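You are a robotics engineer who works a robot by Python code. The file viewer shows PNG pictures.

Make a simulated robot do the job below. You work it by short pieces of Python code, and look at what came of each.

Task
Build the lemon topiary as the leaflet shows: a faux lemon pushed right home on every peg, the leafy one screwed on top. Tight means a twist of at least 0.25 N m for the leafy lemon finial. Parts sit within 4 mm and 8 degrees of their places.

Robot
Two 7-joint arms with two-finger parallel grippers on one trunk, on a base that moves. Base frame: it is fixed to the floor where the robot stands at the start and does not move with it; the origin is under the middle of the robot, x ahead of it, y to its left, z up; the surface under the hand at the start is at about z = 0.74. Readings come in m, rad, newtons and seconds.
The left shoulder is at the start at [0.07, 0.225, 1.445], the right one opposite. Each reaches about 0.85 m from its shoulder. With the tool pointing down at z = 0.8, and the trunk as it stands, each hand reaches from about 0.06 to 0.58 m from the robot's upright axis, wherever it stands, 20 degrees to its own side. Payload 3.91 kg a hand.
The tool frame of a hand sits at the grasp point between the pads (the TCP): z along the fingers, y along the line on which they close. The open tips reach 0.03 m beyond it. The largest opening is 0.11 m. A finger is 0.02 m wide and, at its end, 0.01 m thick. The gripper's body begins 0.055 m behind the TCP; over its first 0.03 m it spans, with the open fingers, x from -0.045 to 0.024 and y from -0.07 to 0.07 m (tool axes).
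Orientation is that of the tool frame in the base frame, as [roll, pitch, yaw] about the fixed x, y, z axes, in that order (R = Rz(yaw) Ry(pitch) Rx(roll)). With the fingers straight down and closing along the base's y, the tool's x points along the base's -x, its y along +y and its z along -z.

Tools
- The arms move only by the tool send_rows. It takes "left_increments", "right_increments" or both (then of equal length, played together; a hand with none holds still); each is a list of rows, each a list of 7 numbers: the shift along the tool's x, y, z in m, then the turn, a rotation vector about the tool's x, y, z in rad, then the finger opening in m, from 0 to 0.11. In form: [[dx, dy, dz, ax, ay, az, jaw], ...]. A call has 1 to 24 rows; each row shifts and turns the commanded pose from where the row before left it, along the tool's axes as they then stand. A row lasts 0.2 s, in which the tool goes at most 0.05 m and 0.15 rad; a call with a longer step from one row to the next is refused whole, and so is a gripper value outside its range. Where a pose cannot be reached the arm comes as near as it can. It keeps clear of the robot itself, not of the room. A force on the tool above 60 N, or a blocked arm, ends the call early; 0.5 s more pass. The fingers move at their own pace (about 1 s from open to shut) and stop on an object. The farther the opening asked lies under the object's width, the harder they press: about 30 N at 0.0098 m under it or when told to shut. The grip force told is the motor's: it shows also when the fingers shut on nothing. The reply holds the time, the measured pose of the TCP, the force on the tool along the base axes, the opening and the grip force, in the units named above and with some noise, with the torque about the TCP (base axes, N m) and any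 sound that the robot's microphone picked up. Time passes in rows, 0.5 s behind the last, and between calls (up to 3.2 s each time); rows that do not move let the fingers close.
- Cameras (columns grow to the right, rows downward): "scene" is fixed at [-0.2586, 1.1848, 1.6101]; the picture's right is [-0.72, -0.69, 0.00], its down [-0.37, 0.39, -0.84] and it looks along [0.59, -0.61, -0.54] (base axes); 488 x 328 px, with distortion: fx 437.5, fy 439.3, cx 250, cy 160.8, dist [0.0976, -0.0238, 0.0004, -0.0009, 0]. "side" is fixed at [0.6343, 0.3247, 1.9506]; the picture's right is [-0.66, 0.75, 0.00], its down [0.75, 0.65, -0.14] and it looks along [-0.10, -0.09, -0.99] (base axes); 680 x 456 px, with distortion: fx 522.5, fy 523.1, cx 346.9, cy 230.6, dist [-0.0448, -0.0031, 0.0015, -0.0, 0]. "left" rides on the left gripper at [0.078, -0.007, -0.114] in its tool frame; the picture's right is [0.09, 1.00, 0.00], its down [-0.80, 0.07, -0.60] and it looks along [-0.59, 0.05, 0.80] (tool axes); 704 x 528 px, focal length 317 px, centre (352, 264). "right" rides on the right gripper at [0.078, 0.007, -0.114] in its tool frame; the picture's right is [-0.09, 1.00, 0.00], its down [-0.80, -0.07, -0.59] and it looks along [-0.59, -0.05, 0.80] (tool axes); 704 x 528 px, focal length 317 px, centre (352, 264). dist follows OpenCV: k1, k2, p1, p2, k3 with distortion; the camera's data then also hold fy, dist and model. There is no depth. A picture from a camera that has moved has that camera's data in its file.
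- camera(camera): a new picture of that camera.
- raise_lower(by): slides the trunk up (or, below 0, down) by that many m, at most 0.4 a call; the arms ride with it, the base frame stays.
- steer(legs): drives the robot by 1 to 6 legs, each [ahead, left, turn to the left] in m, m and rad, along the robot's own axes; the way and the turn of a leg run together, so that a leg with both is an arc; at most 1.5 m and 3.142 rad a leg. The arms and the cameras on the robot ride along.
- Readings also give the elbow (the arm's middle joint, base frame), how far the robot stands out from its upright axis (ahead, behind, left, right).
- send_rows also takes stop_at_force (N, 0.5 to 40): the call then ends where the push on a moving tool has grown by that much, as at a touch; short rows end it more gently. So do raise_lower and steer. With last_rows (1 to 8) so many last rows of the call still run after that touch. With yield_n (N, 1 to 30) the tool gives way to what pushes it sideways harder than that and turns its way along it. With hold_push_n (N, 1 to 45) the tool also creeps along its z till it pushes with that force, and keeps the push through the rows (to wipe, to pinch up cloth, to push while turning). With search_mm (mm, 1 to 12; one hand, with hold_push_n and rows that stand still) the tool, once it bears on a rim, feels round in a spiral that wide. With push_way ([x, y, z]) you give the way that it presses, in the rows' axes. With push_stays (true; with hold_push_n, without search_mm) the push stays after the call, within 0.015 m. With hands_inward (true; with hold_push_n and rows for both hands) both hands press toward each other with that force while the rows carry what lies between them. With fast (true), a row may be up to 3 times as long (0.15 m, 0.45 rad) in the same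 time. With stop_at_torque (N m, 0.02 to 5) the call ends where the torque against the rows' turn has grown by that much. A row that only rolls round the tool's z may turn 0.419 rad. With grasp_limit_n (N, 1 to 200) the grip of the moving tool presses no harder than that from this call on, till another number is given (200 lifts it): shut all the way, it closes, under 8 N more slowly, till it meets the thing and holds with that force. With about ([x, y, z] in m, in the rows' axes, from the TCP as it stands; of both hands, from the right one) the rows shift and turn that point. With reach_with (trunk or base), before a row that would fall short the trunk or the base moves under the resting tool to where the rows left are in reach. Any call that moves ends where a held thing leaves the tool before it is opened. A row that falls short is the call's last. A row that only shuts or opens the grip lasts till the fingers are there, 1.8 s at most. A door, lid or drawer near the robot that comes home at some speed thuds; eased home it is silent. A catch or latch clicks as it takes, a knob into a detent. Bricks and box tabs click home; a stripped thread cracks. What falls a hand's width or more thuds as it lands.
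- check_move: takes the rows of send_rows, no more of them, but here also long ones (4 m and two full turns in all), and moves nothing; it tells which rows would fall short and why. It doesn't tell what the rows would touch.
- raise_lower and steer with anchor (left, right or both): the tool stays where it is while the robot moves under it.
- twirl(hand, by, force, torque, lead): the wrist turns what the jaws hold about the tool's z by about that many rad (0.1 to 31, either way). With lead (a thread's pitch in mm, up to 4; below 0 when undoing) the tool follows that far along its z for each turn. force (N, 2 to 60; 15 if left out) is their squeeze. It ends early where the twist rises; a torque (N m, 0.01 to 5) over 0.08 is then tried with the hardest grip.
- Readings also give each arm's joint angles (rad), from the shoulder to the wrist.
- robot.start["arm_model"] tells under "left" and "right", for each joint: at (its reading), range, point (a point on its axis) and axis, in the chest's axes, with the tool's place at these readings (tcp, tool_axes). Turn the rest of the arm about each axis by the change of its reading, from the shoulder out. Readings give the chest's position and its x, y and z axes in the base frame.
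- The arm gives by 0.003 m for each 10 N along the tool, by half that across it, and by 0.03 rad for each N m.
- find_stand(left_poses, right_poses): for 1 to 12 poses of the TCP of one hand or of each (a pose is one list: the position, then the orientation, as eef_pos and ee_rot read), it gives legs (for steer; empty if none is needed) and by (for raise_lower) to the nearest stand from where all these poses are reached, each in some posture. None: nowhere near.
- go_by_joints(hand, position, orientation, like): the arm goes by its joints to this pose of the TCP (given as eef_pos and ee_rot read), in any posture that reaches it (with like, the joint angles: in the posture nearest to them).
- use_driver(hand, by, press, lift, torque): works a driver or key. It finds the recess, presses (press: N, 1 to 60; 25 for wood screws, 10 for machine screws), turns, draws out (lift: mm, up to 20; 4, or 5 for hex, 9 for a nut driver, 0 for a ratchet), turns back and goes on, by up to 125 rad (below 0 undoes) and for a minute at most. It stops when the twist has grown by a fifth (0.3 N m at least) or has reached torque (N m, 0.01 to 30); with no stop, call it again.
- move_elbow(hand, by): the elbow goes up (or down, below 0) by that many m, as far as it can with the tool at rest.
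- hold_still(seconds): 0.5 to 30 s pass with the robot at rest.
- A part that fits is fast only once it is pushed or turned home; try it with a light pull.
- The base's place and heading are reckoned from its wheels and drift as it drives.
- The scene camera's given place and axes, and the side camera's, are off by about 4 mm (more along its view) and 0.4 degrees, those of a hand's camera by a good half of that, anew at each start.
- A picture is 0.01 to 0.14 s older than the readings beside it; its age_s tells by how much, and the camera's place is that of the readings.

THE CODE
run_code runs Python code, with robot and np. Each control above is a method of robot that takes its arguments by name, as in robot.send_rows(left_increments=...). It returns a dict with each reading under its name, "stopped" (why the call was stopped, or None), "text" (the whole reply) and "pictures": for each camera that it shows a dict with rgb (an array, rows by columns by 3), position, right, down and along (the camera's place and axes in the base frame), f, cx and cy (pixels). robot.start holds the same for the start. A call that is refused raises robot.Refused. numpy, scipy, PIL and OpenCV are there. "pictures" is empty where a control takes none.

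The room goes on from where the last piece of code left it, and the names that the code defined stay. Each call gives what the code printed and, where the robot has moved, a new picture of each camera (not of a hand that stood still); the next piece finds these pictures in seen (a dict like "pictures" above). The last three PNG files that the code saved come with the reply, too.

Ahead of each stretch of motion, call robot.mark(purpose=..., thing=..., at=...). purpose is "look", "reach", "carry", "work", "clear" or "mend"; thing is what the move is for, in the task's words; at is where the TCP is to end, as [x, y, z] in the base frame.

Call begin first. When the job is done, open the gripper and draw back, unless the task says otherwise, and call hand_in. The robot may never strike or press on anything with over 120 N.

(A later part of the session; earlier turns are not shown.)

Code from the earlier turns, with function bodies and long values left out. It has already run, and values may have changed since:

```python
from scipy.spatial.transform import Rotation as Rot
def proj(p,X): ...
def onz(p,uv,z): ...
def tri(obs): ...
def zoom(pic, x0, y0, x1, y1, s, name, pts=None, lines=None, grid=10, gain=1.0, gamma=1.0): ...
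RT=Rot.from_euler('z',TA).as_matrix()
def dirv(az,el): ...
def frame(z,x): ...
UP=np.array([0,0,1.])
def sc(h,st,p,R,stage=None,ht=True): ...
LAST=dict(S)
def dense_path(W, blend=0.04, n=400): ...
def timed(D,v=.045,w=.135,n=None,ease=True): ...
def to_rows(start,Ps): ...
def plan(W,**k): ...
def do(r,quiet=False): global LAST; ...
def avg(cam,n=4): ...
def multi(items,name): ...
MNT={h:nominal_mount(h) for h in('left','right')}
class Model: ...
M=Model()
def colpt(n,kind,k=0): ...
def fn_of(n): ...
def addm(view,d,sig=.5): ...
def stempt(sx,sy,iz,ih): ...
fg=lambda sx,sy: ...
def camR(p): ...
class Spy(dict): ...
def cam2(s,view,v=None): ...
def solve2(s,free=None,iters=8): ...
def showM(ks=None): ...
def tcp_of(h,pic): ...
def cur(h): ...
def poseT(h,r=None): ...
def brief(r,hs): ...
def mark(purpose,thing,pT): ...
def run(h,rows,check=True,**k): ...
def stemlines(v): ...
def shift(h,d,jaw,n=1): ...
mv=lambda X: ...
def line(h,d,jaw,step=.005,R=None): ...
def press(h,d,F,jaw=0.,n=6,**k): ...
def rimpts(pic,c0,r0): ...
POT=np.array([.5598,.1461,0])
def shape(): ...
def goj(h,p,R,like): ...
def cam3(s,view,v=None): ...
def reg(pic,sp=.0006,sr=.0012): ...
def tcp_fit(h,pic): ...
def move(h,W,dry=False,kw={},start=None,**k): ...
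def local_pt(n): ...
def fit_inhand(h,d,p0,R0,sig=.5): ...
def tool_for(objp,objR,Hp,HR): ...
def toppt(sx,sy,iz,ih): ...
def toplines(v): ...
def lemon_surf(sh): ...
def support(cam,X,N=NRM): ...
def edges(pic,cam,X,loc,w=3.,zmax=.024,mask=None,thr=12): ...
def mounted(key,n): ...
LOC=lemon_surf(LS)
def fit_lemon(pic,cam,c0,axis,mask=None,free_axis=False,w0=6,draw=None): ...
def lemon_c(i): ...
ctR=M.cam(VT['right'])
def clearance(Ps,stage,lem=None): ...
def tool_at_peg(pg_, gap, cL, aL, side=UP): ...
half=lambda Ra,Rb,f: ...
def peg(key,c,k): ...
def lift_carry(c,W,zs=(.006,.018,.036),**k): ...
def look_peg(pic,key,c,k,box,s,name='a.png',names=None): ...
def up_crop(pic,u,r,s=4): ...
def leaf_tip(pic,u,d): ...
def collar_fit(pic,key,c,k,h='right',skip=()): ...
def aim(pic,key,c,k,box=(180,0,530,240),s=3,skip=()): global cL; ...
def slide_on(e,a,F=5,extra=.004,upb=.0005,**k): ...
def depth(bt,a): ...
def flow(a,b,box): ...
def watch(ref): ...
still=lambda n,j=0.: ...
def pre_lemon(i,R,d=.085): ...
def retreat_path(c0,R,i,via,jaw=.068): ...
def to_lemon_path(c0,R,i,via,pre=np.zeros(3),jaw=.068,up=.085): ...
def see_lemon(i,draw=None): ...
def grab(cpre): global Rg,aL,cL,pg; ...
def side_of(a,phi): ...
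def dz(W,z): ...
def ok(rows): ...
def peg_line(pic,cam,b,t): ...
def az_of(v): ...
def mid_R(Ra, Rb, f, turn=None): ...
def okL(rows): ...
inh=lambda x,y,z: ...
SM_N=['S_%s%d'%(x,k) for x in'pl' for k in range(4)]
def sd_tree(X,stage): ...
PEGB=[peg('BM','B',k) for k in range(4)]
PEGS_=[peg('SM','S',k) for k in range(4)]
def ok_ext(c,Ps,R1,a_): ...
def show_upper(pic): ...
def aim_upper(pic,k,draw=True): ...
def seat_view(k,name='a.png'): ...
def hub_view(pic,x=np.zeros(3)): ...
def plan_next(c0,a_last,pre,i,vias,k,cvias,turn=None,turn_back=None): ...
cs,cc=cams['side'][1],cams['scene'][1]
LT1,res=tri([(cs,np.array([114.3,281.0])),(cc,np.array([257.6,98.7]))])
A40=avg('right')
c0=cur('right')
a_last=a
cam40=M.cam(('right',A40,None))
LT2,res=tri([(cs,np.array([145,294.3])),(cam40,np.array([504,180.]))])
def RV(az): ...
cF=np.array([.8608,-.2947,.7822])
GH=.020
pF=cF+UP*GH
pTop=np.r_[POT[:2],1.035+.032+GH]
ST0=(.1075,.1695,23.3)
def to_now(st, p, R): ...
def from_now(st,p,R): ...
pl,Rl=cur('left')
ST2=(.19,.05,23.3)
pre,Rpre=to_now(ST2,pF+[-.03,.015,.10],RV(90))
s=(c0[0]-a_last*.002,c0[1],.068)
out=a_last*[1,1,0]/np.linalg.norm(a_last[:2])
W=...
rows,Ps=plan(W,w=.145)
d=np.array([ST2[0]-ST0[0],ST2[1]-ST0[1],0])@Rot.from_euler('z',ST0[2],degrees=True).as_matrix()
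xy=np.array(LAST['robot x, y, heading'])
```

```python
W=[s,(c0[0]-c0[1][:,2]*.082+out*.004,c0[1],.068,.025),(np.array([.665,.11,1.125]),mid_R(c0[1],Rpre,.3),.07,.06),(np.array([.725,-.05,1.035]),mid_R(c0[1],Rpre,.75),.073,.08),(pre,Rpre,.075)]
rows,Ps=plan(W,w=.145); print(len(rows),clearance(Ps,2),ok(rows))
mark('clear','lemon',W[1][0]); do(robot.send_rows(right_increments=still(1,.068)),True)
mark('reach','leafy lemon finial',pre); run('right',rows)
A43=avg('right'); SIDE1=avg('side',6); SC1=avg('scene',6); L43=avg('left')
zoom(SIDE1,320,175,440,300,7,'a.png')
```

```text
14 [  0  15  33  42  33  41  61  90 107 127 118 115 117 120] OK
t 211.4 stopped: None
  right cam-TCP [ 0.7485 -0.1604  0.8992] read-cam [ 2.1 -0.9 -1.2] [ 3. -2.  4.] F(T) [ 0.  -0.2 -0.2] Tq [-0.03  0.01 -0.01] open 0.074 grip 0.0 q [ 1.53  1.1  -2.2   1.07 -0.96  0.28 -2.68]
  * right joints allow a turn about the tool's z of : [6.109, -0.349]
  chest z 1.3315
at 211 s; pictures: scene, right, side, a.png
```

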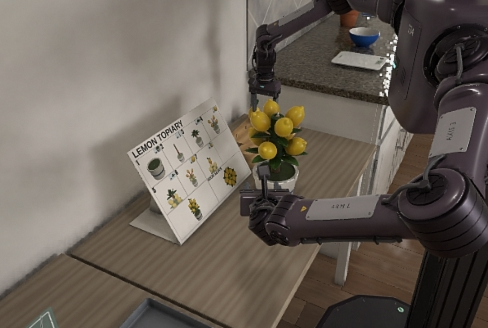

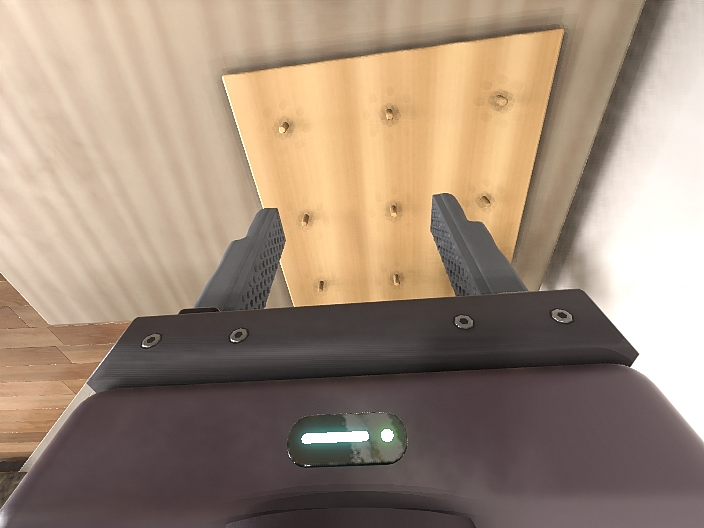

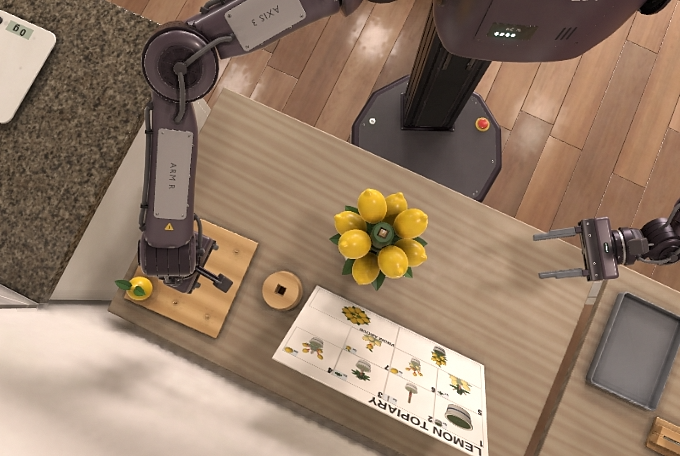

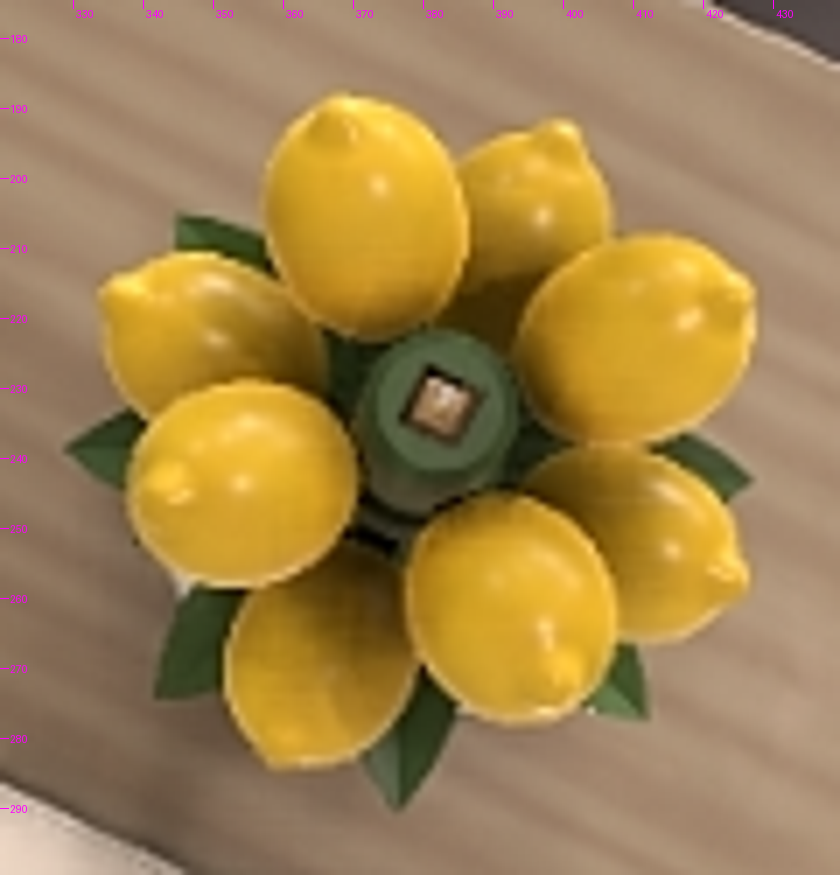

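```python
print('wrist far edge',[np.round(onz(cs,np.array(u,float),1.15),3) for u in[(150,273),(165,277),(185,275)]])
print(proj(cs,[np.r_[POT[:2],1.046],M.v['SM'][:3]]))
L=[]
for k in range(4):
    b,t,a_=PEGS_[k]; c=b+a_*.032
    ct=support(cs,LOC@frame(a_,[.3,.9,.1]).T+c)[1]; L.append(np.r_[ct,ct[:1]])
for k in range(4):
    b,t,a_=PEGB[k]; c=b+a_*.032
    ct=support(cs,LOC@frame(a_,[.3,.9,.1]).T+c)[1]; L.append(np.r_[ct,ct[:1]])
zoom(SIDE1,320,175,440,300,8,'a.png',lines=L,pts=proj(cs,[np.r_[POT[:2],1.046]]+[b+a_*.07 for b,t,a_ in PEGS_+PEGB]))
```

```text
wrist far edge [array([ 0.782, -0.153,  1.15 ]), array([ 0.778, -0.129,  1.15 ]), array([ 0.763, -0.103,  1.15 ])]
[[382.8676 231.5453]
 [382.6305 232.6789]]
at 211 s; pictures: a.png
```

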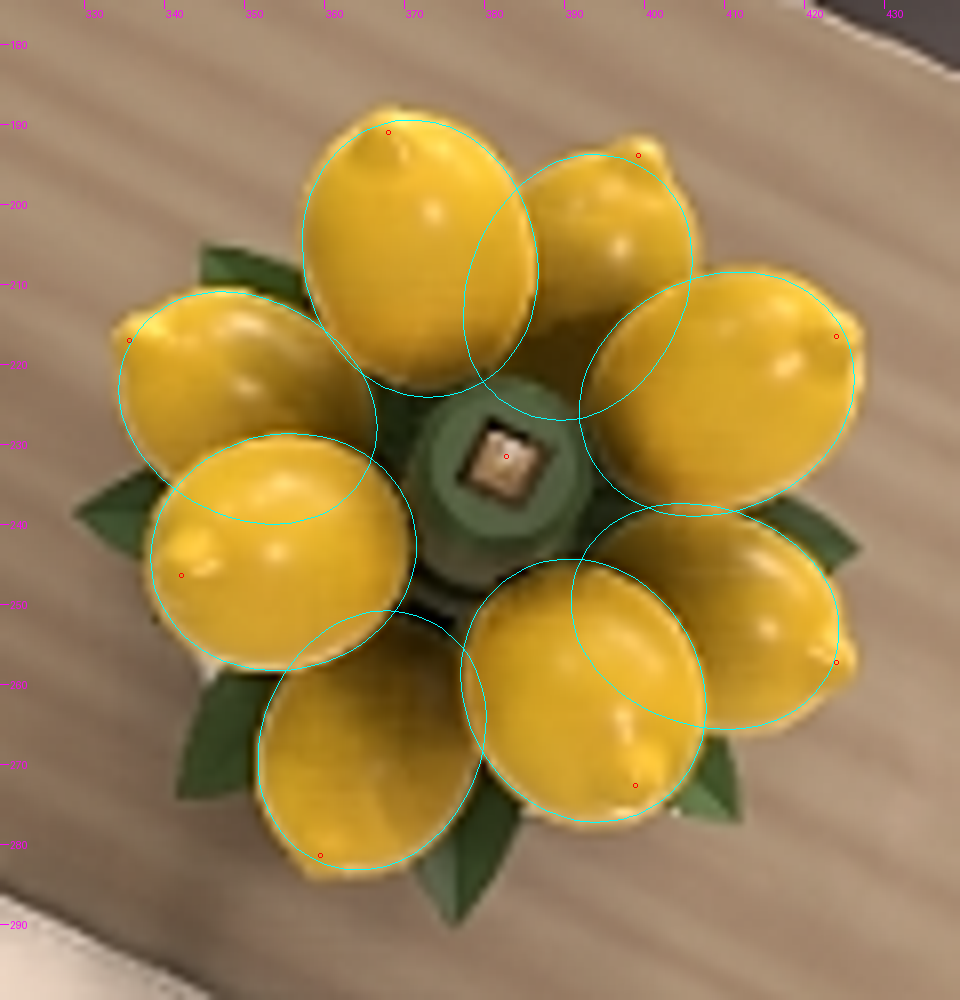

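```python
mark('reach','leafy lemon finial',pF+[-.03,.015,.10])
r=do(robot.steer(legs=[[float(d[0]),float(d[1]),0.]]),True); brief(r,['right','left'])
xy=np.array(r['robot x, y, heading']); print(np.r_[xy[:2],0]@RT,np.degrees(xy[2])-17)
A44=avg('right'); L44=avg('left'); cam44=M.cam(('right',A44,None))
ct=support(cam44,LOC+cF)[1]
zoom(A44,250,100,520,310,4,'a.png',lines=[np.r_[ct,ct[:1]]],pts=proj(cam44,[LT1,LT2,cF+UP*.038]))
```

```text
t 213.4 stopped: None
  right cam-TCP [ 0.8328 -0.282   0.8983] read-cam [ 1.  -0.  -0.8] [ 2. -2.  2.] F(T) [-0.5  0.5 -0.6] Tq [-0.02 -0.02  0.01] open 0.074 grip 0.0 q [ 1.53  1.1  -2.2   1.07 -0.96  0.28 -2.68]
  left cam-TCP [0.5444 0.3273 0.9937] read-cam [-1.9 -0.4  1.6] [-1. -0.  1.] F(T) [ 0.1  0.5 -0.8] Tq [-0.03 -0.03  0.01] open 0.0594 grip 0.1 q [ 0.88  1.16 -1.55  1.78 -0.18  0.68 -2.37]
  chest z 1.3324
[0.1895 0.0497 0.    ] 23.164341438670704
at 213 s; pictures: scene, right, left, side, a.png
```

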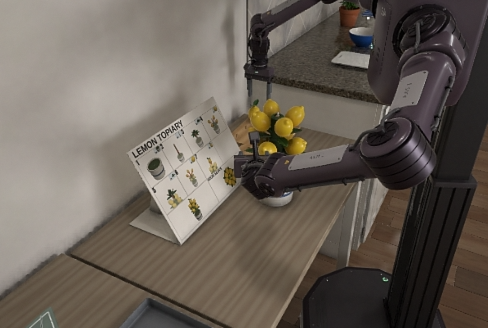

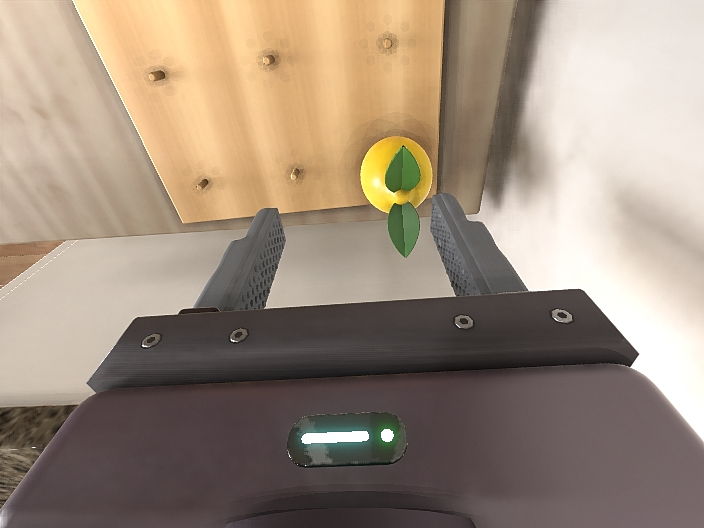

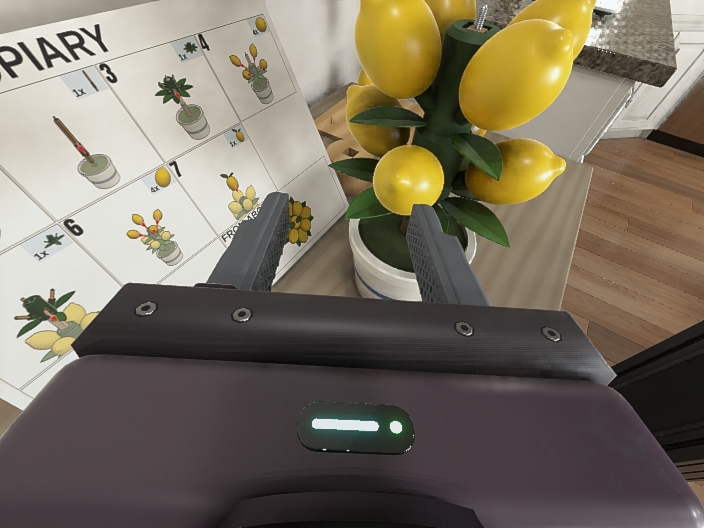

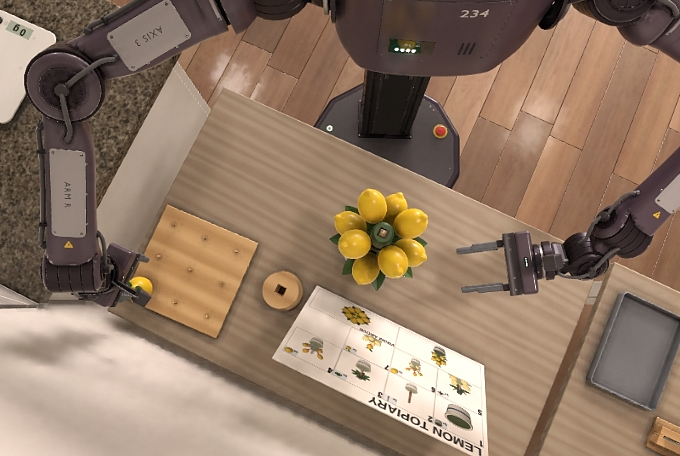

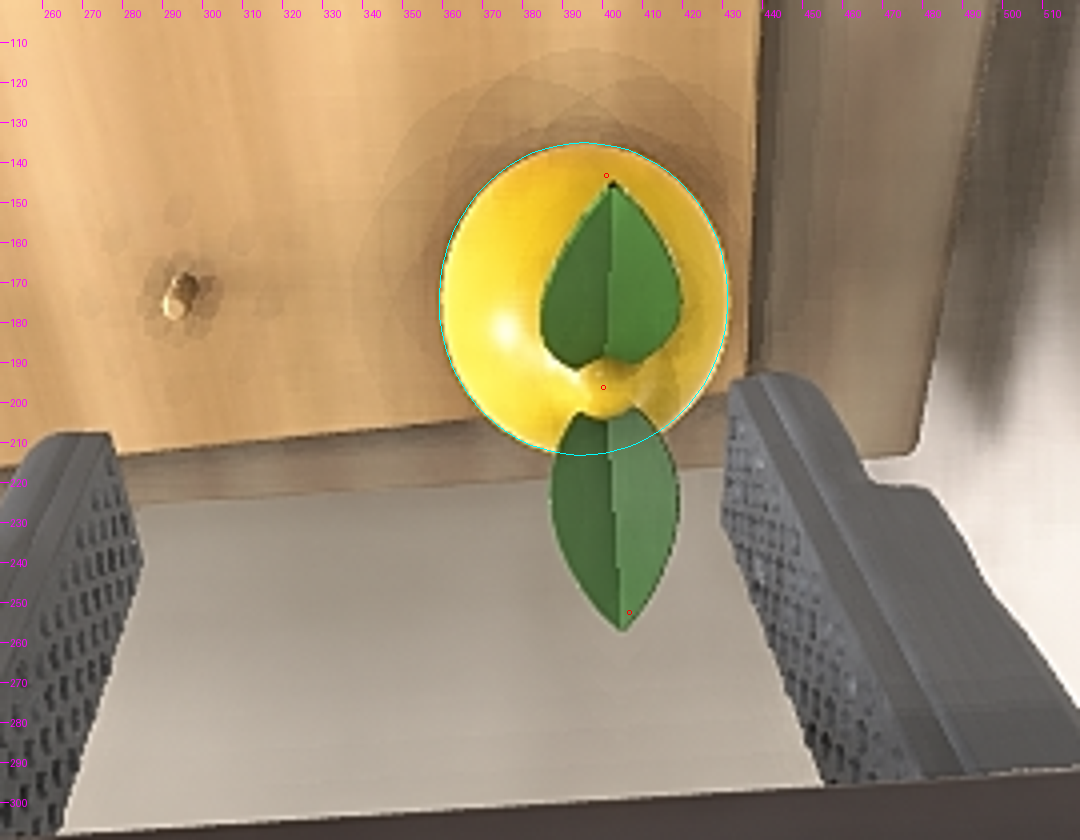

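```python
cF2,_=fit_lemon(A44,cam44,cF,UP,mask=lambda u:not(u[1]>200 and 384<u[0]<422),w0=3)
# keep the known height, slide along the sight line
dr=cF2-cam44['position']; cF2=cam44['position']+dr*(.7822-cam44['position'][2])/dr[2]; print(cF2)
GH=.021; pF=cF2+UP*GH; c=cur('right'); RF=RV(90)
W=[(c[0],c[1],.075),(pF+UP*.075,RF,.072,.02),(pF+UP*.018,RF,.068)]
Ps=timed(dense_path(W),v=.03)[:-1]+[(pF+UP*z,RF,.068) for z in(.016,.005,0)]; rows=to_rows(c,Ps); print(len(rows),clearance(Ps,2),ok(rows))
for p,R,j in Ps: print(np.round(p,4))
mark('reach','leafy lemon finial',pF); run('right',rows)
A45=avg('right'); pn,Rn=tcp_of('right',A45)
fmask=lambda u:u[1]<288 and not(abs(u[0]-354)<28 and (u[1]<200 or u[1]>240))
cpre,_=fit_lemon(A45,ctR,Rn.T@(cF2-pn),Rn.T@UP,mask=fmask,draw=(260,130,450,300,5,'a.png')); print('by pose',Rn.T@(cF2-pn))
zoom(L44,440,0,520,60,12,'b.png')
```

```text
lemon fit [ 0.8612 -0.2952  0.782 ] axis [0. 0. 1.] n 49 rms 0.15
[ 0.8612 -0.2951  0.7822]
7 [38 22 19 19 19 19 19] OK
[ 0.8418 -0.2862  0.892 ]
[ 0.8575 -0.2934  0.8763]
[ 0.8612 -0.2951  0.8511]
[ 0.8612 -0.2951  0.8312]
[ 0.8612 -0.2951  0.8192]
[ 0.8612 -0.2951  0.8082]
[ 0.8612 -0.2951  0.8032]
t 215.3 stopped: None
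  right cam-TCP [ 0.8601 -0.2953  0.8039] read-cam [ 1.4 -0.7 -0.9] [ 5. -1.  0.] F(T) [0.7 0.7 0.8] Tq [-0.02  0.02  0.01] open 0.0674 grip 0.0 q [ 1.13  0.75 -2.23  0.46 -0.7   0.6  -2.63]
  * right joints allow a turn about the tool's z of : [5.76, -0.698]
  chest z 1.3314
  lemon fit [-0.0012  0.0002  0.0218] axis [-0.002   0.0015 -1.    ] n 27 rms 0.17
by pose [0.0002 0.001  0.0217]
at 215 s; pictures: scene, right, side, a.png, b.png
```

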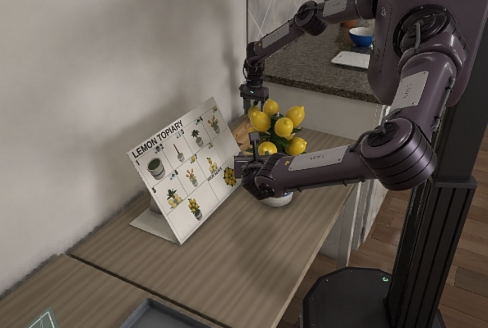

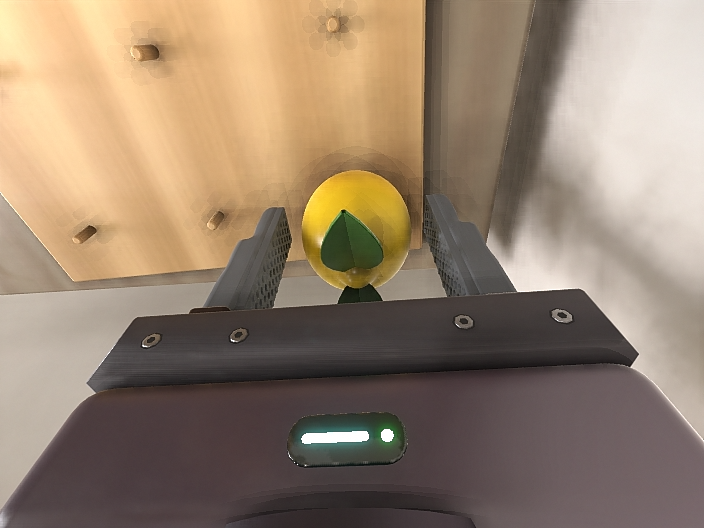

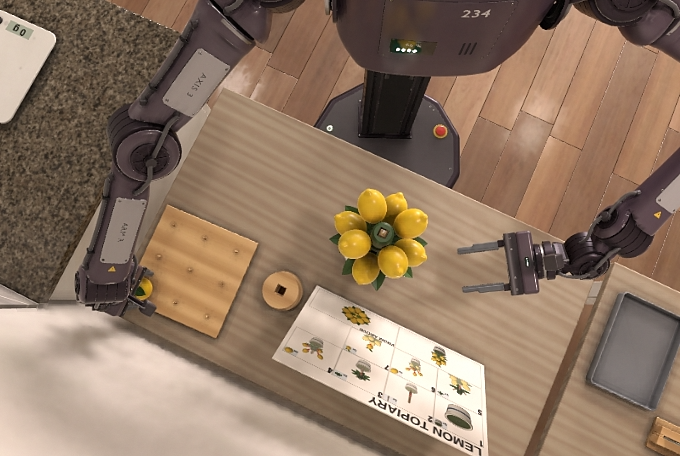

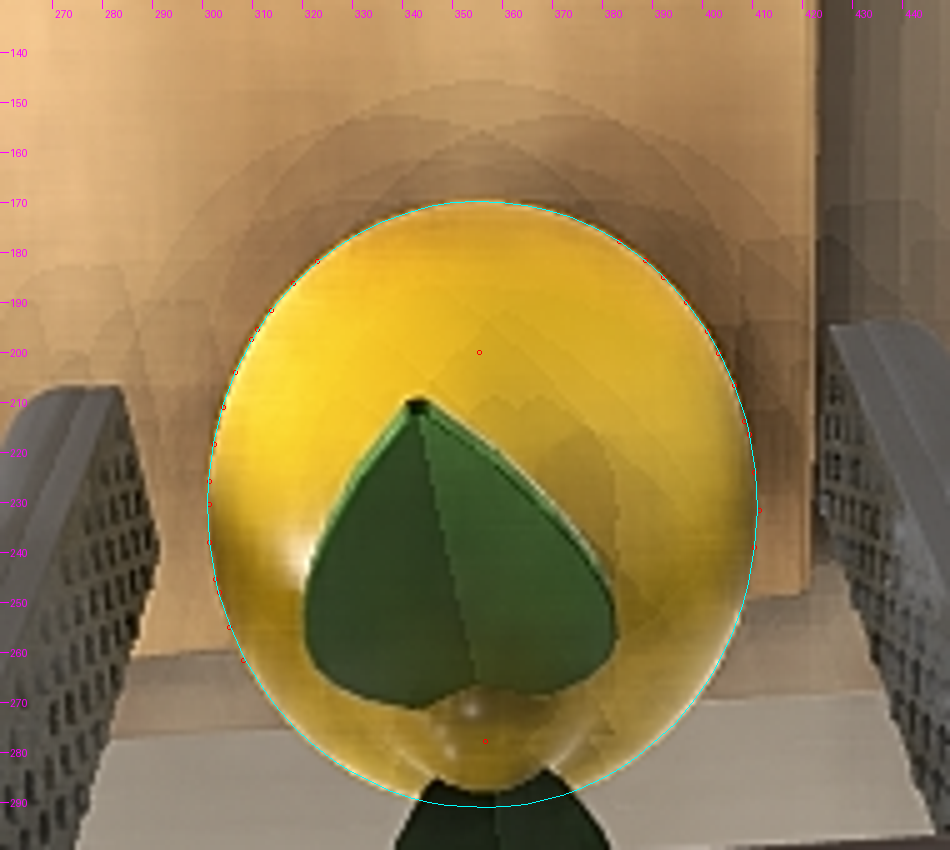

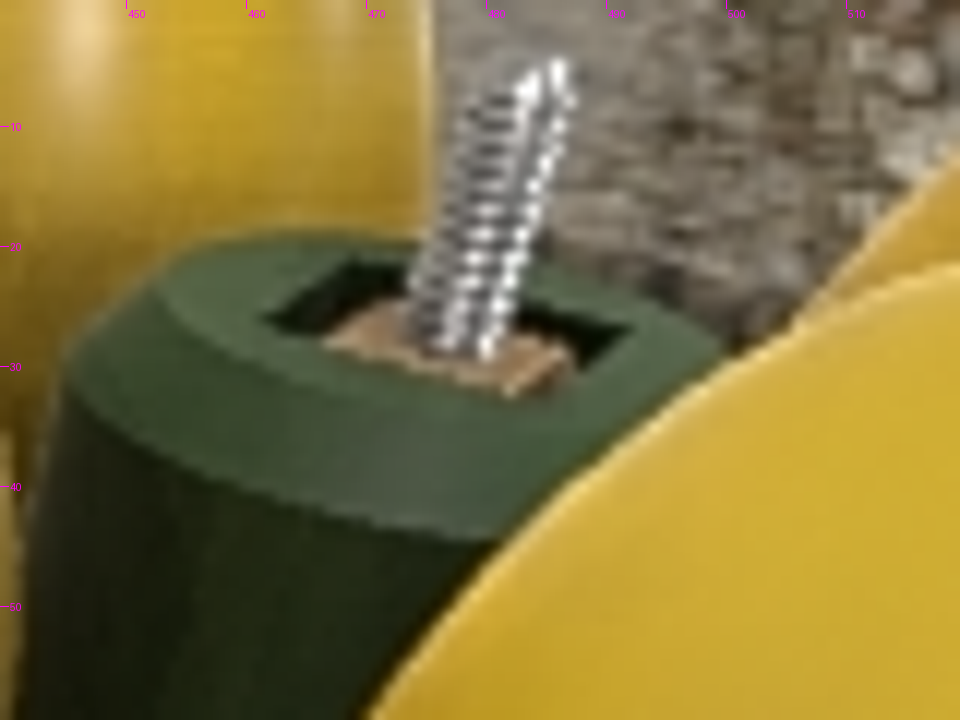

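```python
r=run('right',[[-.001,0,0,0,0,0,.060]]+still(1),check=False)
A46=avg('right'); pg,Rg=tcp_of('right',A46)
fmask=lambda u:u[1]<285 and not(200<u[1] and abs(u[0]-356)>45) and not(u[1]>270 and abs(u[0]-356)<25)
cL,aL=fit_lemon(A46,ctR,np.array([0,0,.0218]),Rg.T@UP,mask=fmask,w0=4,draw=(260,130,450,300,5,'a.png'))
print(r['text'])
```

```text
t 217.1 stopped: None
  right cam-TCP [ 0.861  -0.2964  0.804 ] read-cam [ 1.3 -0.7 -1.4] [ 2.  1. -0.] F(T) [ 1.2 -0.3  0.9] Tq [ 0.   -0.06 -0.01] open 0.0508 grip 29.5 q [ 1.13  0.76 -2.23  0.46 -0.7   0.6  -2.64]
  * right joints allow a turn about the tool's z of : [5.76, -0.524]
  chest z 1.3314
  lemon fit [-0.0001  0.      0.0224] axis [ 0.0025  0.0012 -1.    ] n 26 rms 0.28
clock: 217.1
left_eef_pos: [0.4243, 0.4725, 0.9955]
left_ee_rot: [-3.107, -1.299, -0.778]
left_wrist_force: [0.3, 0.8, 0.5]
left_wrist_torque: [0.03, -0.05, -0.01]
left_opening: 0.0594
left_finger_force: 0.0
left_joint angles: [0.881, 1.164, -1.55, 1.785, -0.182, 0.675, -2.37]
left_elbow: [-0.0133, 0.5938, 1.2451]
right_eef_pos: [0.9115, -0.032, 0.8026]
right_ee_rot: [3.141, -0.005, 1.87]
right_wrist_force: [1.2, 0.1, 0.9]
right_wrist_torque: [0.02, -0.06, -0.01]
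right_opening: 0.0508
right_finger_force: 29.5
right_joint angles: [1.133, 0.759, -2.229, 0.459, -0.705, 0.604, -2.637]
right_elbow: [0.6454, -0.0439, 1.2229]
right joints allow a turn about the tool's z of: [5.76, -0.524]
trunk travel left (down, up): [-0.827, 0.113]
robot x, y, heading: [0.1667, 0.1029, 0.701]
stands out: [0.541, 0.265, 0.559, 0.63]
chest position: [0.1736, 0.1054, 1.3314]
chest axes: [[0.7635, 0.6458, -0.004], [-0.6458, 0.7635, 0.0007], [0.0035, 0.0021, 1.0]]
at 217 s; pictures: scene, right, side, a.png
```

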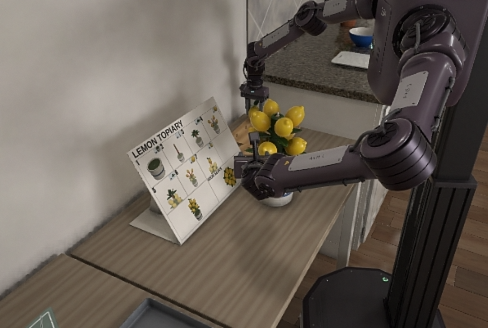

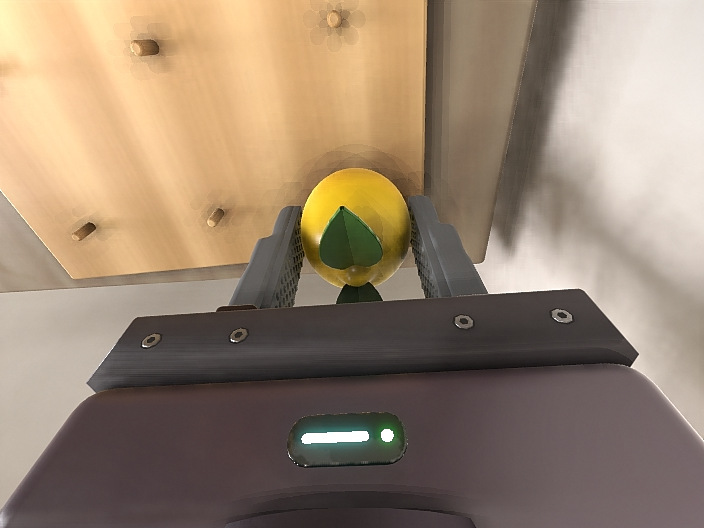

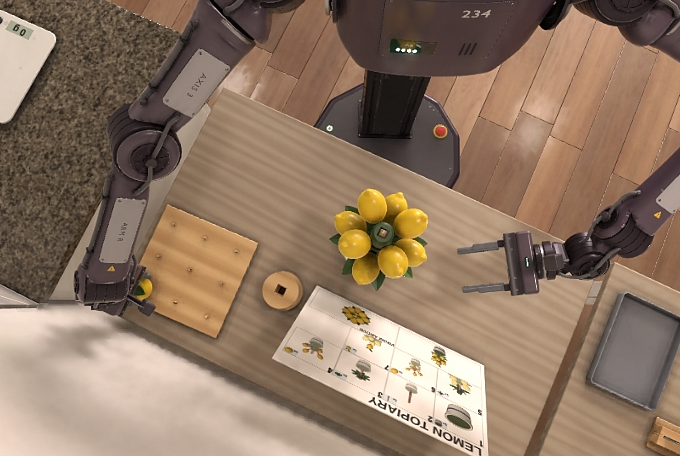

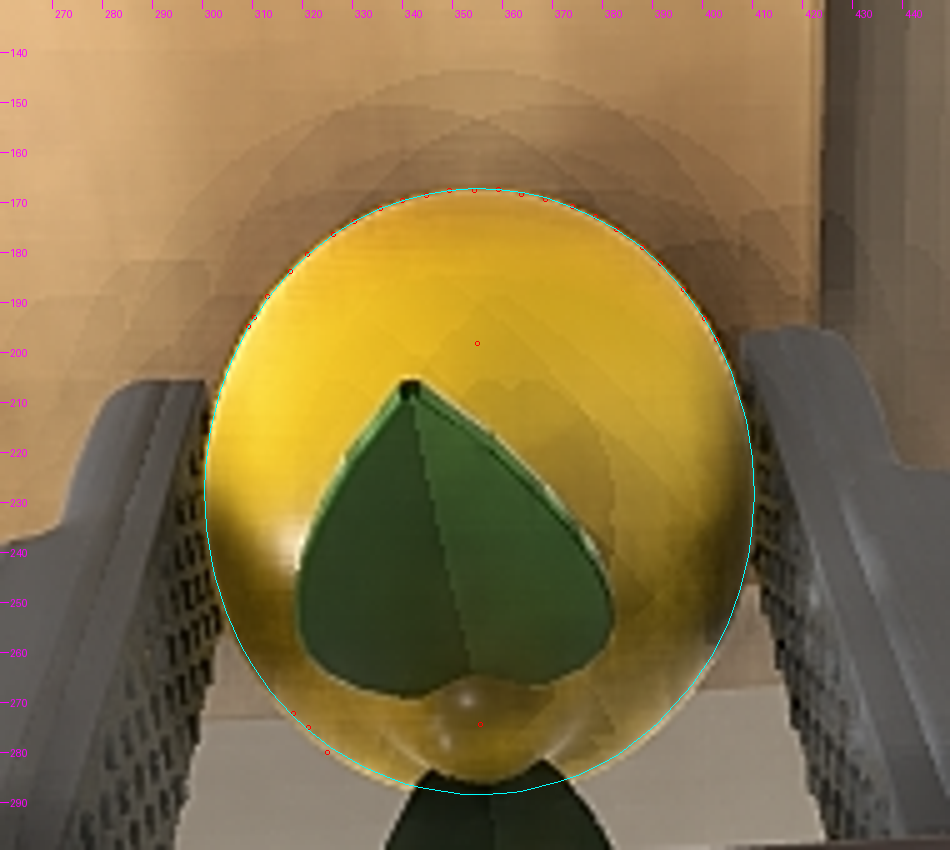

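```python
print({k:np.round(v,4) for k,v in M.v.items() if k in('SM','BM','POT','pot','stem','ST')}, [k for k in M.v][:60])
cl44=M.cam(('left',L44,None)); SMc=M.v['SM'][:3]
print(proj(cl44,[SMc,SMc+UP*.012]))
AZ0=172
pT=np.r_[SMc[:2],1.046+.012+.032+cL[2]]
W=[(pg+[-.015,.015,.10],RV(90),0.,.04),(np.array([.74,-.11,1.06]),RV(120),0.,.08),(pT+[.05,-.07,.045],RV(162),0.,.06),(pT+UP*.03,RV(AZ0),0.,.02),(pT,RV(AZ0),0.)]
rows,Ps=lift_carry((pg,Rg),W,zs=(.008,.025),w=.145); print(len(rows),clearance(Ps,2,cL),ok(rows))
print(ok(to_rows((pg,Rg),Ps[1::2]+[Ps[-1]]+[(pT-UP*.02,RV(AZ0-a_),0) for a_ in(0,85,170,255,335)])))
for p,R,j in Ps: print(np.round(p,3),round(az_of(R[:,0])))
```

```text
{'pot': array([ 0.5594,  0.146 ,  0.8416, -0.0054,  0.0102]), 'stem': array([ 0.7324, -0.0032, -0.0124,  1.0004,  0.8549,  0.9838,  0.988 ,  0.0079,  0.0052]), 'BM': array([ 0.5601,  0.1458,  0.9674,  0.0008,  0.0019, -0.0024]), 'SM': array([ 0.5601,  0.1467,  1.0351, -0.0012, -0.0014,  0.7792])} ['cam_scene', 'cam_side', 'cam_left', 'cam_right', 'odo0', 'zt', 'B', 'S', 'Bs', 'Ss', 'pot', 'stem', 'leafletA', 'leafletB', 'trayA', 'trayB', 'lem0', 'lem1', 'lem2', 'fing', 'e_1', 'e_2', 'e_3', 'e_4', 'e_5', 'e_6', 'e_7', 'e_8', 'e_9', 'top', 'e_10', 'e_11', 'BM', 'SM', 'e_12', 'e_13']
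[[478.9604  25.2135]
 [486.4078   2.1157]]
19 [ 12  19  23  31  44  59  74  91 108 127 143 121  87  60  45  38  38  26   9] OK
 row 15 (row 15: joint 5, 7 at its end (1 is at the shoulder); short by 0.001 m and 0.244 rad; another posture of the arm 
[ 0.861 -0.296  0.812] 90
[ 0.861 -0.296  0.829] 90
[ 0.857 -0.293  0.848] 90
[ 0.849 -0.283  0.886] 90
[ 0.834 -0.261  0.922] 94
[ 0.815 -0.232  0.949] 99
[ 0.797 -0.202  0.976] 104
[ 0.779 -0.172  1.003] 109
[ 0.76  -0.142  1.03 ] 114
[ 0.74  -0.111  1.054] 121
[ 0.718 -0.079  1.075] 127
[ 0.695 -0.046  1.094] 134
[ 0.672 -0.012  1.111] 142
[0.649 0.021 1.128] 150
[0.625 0.055 1.145] 157
[0.6   0.09  1.152] 164
[0.575 0.126 1.147] 169
[0.56  0.147 1.129] 172
[0.56  0.147 1.112] 172
at 217 s; pictures: scene, side
```

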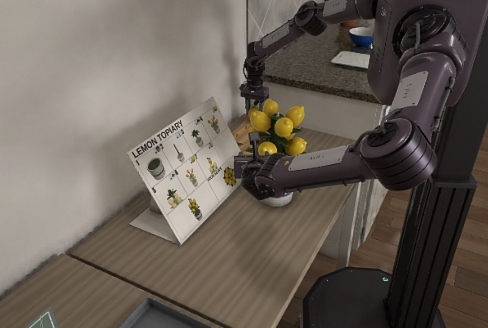

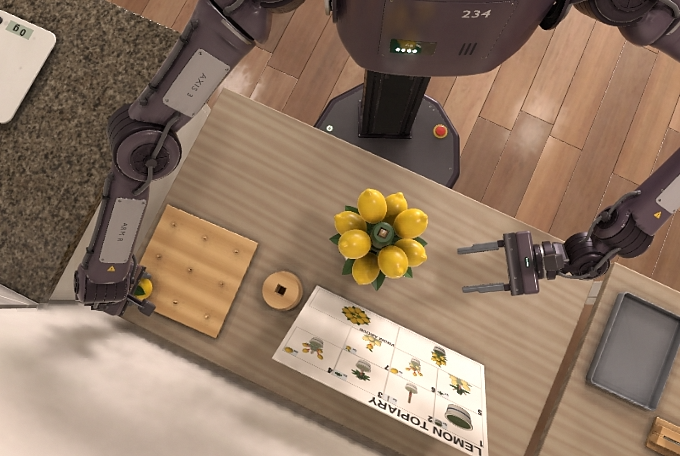

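```python
def mk(AZ0):
    W=[(pg+[-.015,.015,.10],RV(90),0.,.04),(np.array([.74,-.11,1.06]),RV(124),0.,.08),(pT+[.05,-.07,.045],RV(AZ0-16),0.,.06),(pT+UP*.03,RV(AZ0),0.,.02),(pT,RV(AZ0),0.)]
    return lift_carry((pg,Rg),W,zs=(.008,.025),w=.145)
for AZ0 in(185,192,198):
    rows,Ps=mk(AZ0); print(AZ0,len(rows),ok(rows),ok(to_rows((pg,Rg),Ps[1::2]+[Ps[-1]]+[(pT-UP*.02,RV(AZ0-a_),0) for a_ in(0,85,170,255,330)])))
AZ0=190; rows,Ps=mk(AZ0); print(clearance(Ps,2,cL))
mark('carry','leafy lemon finial',pT); r=run('right',rows)
A47=avg('right'); L47=avg('left'); hub_view(A47)
```

```text
185 19 OK OK
192 20 OK OK
198 21 OK OK
[ 12  19  23  31  42  56  71  87 104 122 143 133 102  74  54  44  38  39  25   9]
t 222.2 stopped: None
  right cam-TCP [0.5617 0.1492 1.1107] read-cam [ 0.7 -1.9 -0.1] [1. 1. 2.] F(T) [ 0.1 -0.4  0.1] Tq [-0.02 -0.    0.02] open 0.0508 grip 29.5 q [ 2.17  0.38 -2.03  2.1  -1.11  0.37 -2.8 ]
  * right joints allow a turn about the tool's z of : [5.76, -0.175]
  chest z 1.3301
at 222 s; pictures: scene, right, side, a.png
```

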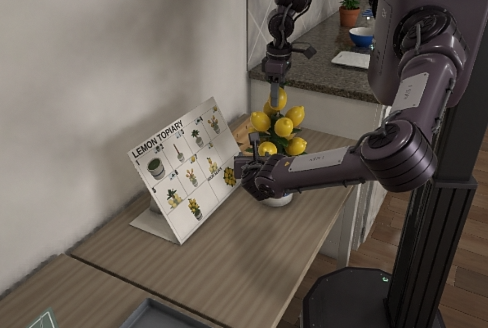

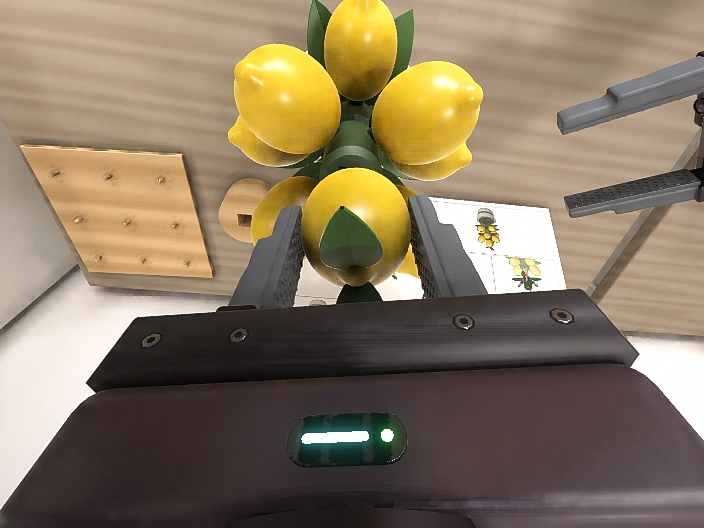

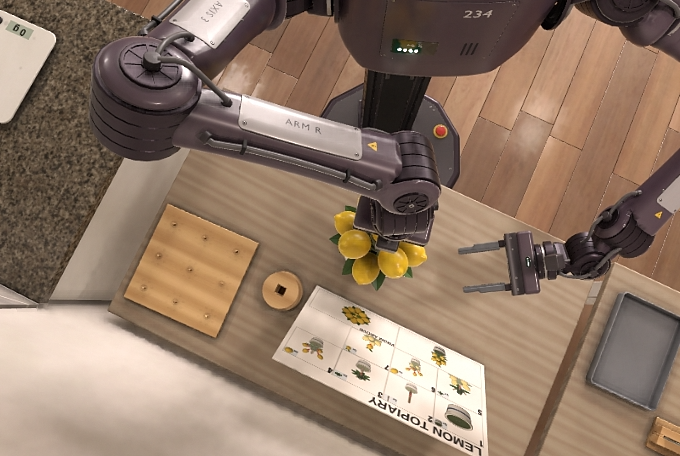

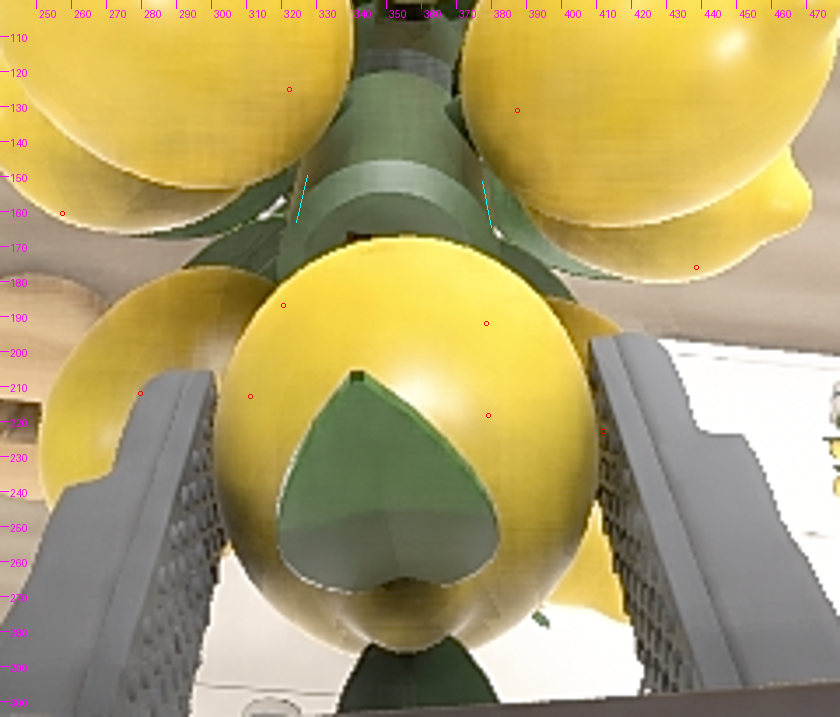

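```python
print(M.v['Ss'], SM_N)
cam47=M.cam(('right',A47,None)); cl47=M.cam(('left',L47,None)); pn,Rn=tcp_of('right',A47)
th=np.linspace(0,2*np.pi,120)
circ=lambda c,r:c+r*np.c_[np.cos(th),np.sin(th),0*th]
def rims(c,r0=.0152,r1=.0193,ch=.004): return [circ(c,r0),circ(c-UP*ch,r1)]
multi([(A47,310,110,400,190,9,dict(lines=[proj(cam47,x) for x in rims(SMc)],gamma=.7,grid=5)),(L47,435,0,515,70,9,dict(lines=[proj(cl47,x) for x in rims(SMc)],gamma=.7,grid=5))],'a.png')
multi([(A47,310,110,400,190,9,dict(gamma=.7,grid=5)),(L47,435,0,515,70,9,dict(gamma=.7,grid=5))],'b.png')
```

```text
[0.067  0.0082 0.0501 0.0143 0.031  0.037  0.0827 0.061 ] ['S_p0', 'S_p1', 'S_p2', 'S_p3', 'S_l0', 'S_l1', 'S_l2', 'S_l3']
at 222 s; pictures: a.png, b.png
```

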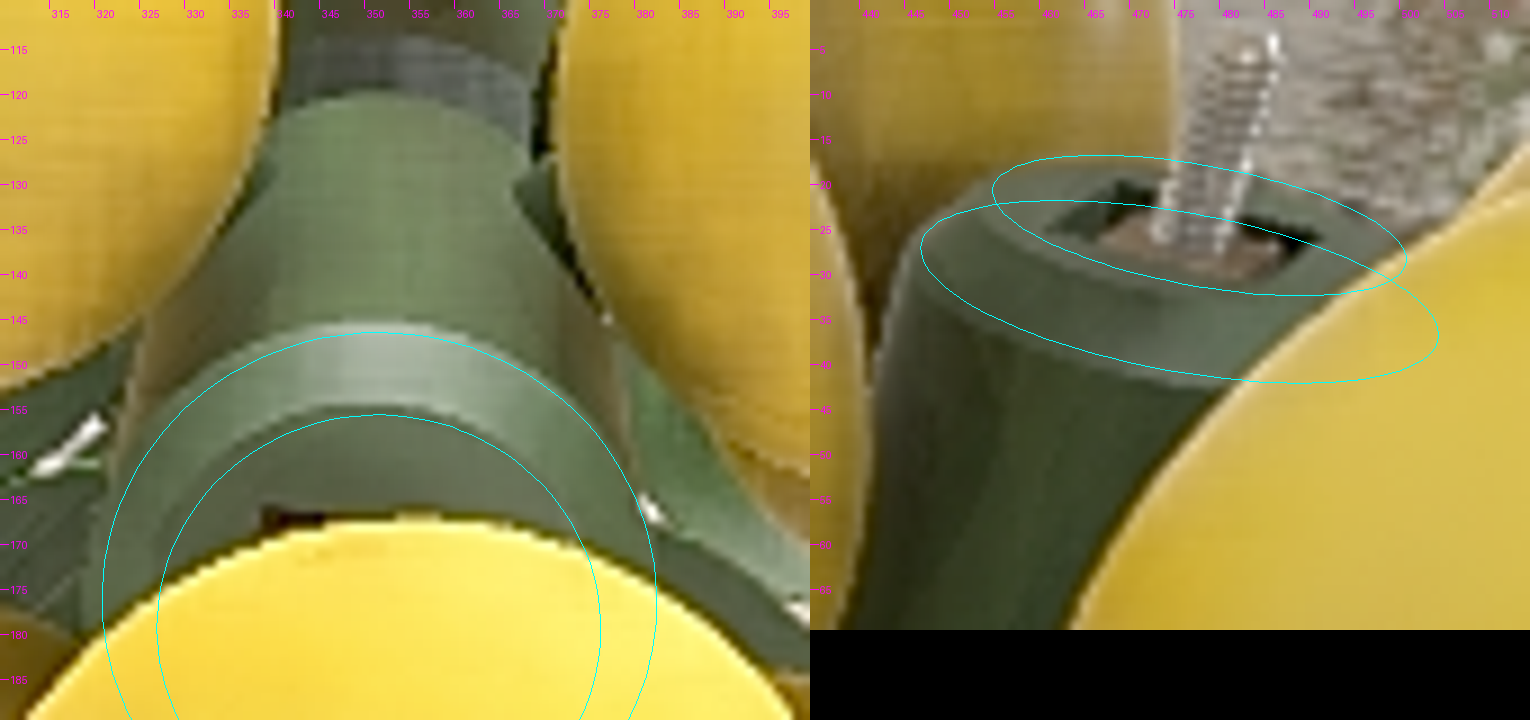

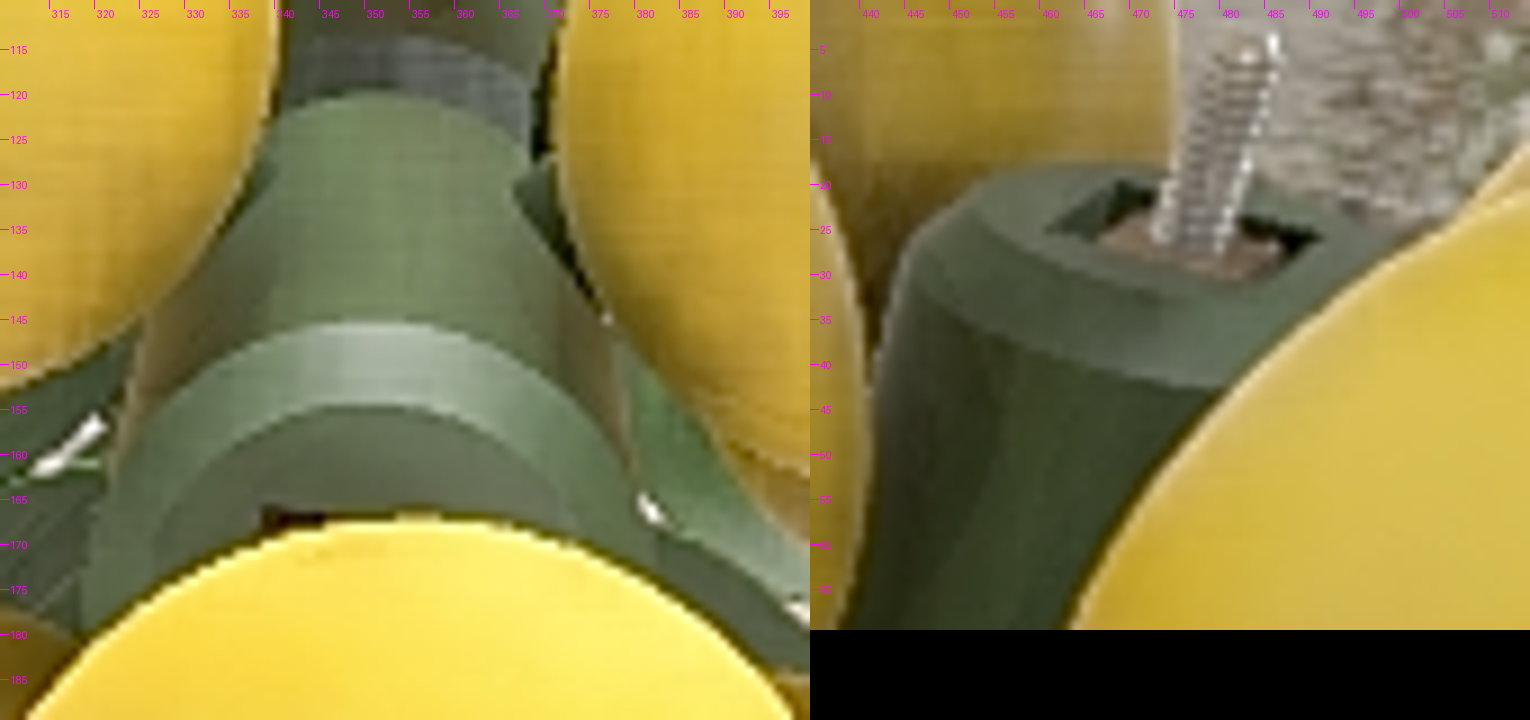

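```python
SCR=SMc+Rn@[.0005,-.0004,0]; eb=pn+Rn@(cL+[0,0,.032])-SCR; print('bottom - collar top',np.round(eb*1e3,1),'tilt',np.round(Rn[:,2],4))
rows=line('right',np.r_[-eb[:2],-.005],0.,.005,Rn)+line('right',[0,0,-(eb[2]-.005)],0.,.003,Rn)
mark('work','leafy lemon finial',np.r_[SCR[:2],1.089]); r=run('right',rows,stop_at_force=3)
A48=avg('right'); L48=avg('left'); pn,Rn=tcp_of('right',A48); print('bottom - collar top',np.round((pn+Rn@(cL+[0,0,.032])-SCR)*1e3,1))
multi([(A48,280,90,430,230,5,dict(gamma=.7,grid=10)),(L48,435,0,525,70,9,dict(gamma=.7,grid=5))],'a.png')
```

```text
bottom - collar top [ 2.2  2.8 21.2] tilt [ 0.0023 -0.0051 -1.    ]
t 224.4 stopped: stopped in row 8 (right hand): the force on the tool changed by as much as was asked; the commanded pose now lies on the row's line, as far along as the tool got
  right cam-TCP [0.5593 0.1461 1.0939] read-cam [ 1.4 -1.9 -1.1] [ 1. -0.  2.] F(T) [ 1.2  0.7 -0.5] Tq [0.03 0.   0.  ] open 0.0508 grip 29.7 q [ 2.14  0.37 -2.06  2.11 -1.08  0.32 -2.79]
  * right joints allow a turn about the tool's z of : [5.76, -0.175]
  * stopped in row 8 (right hand) : the force on the tool changed by as much as was asked; the commanded pose now lies on the row's line, as far along as the tool got
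  chest z 1.3316
bottom - collar top [-0.2 -0.2  4.4]
at 224 s; pictures: scene, right, side, a.png
```

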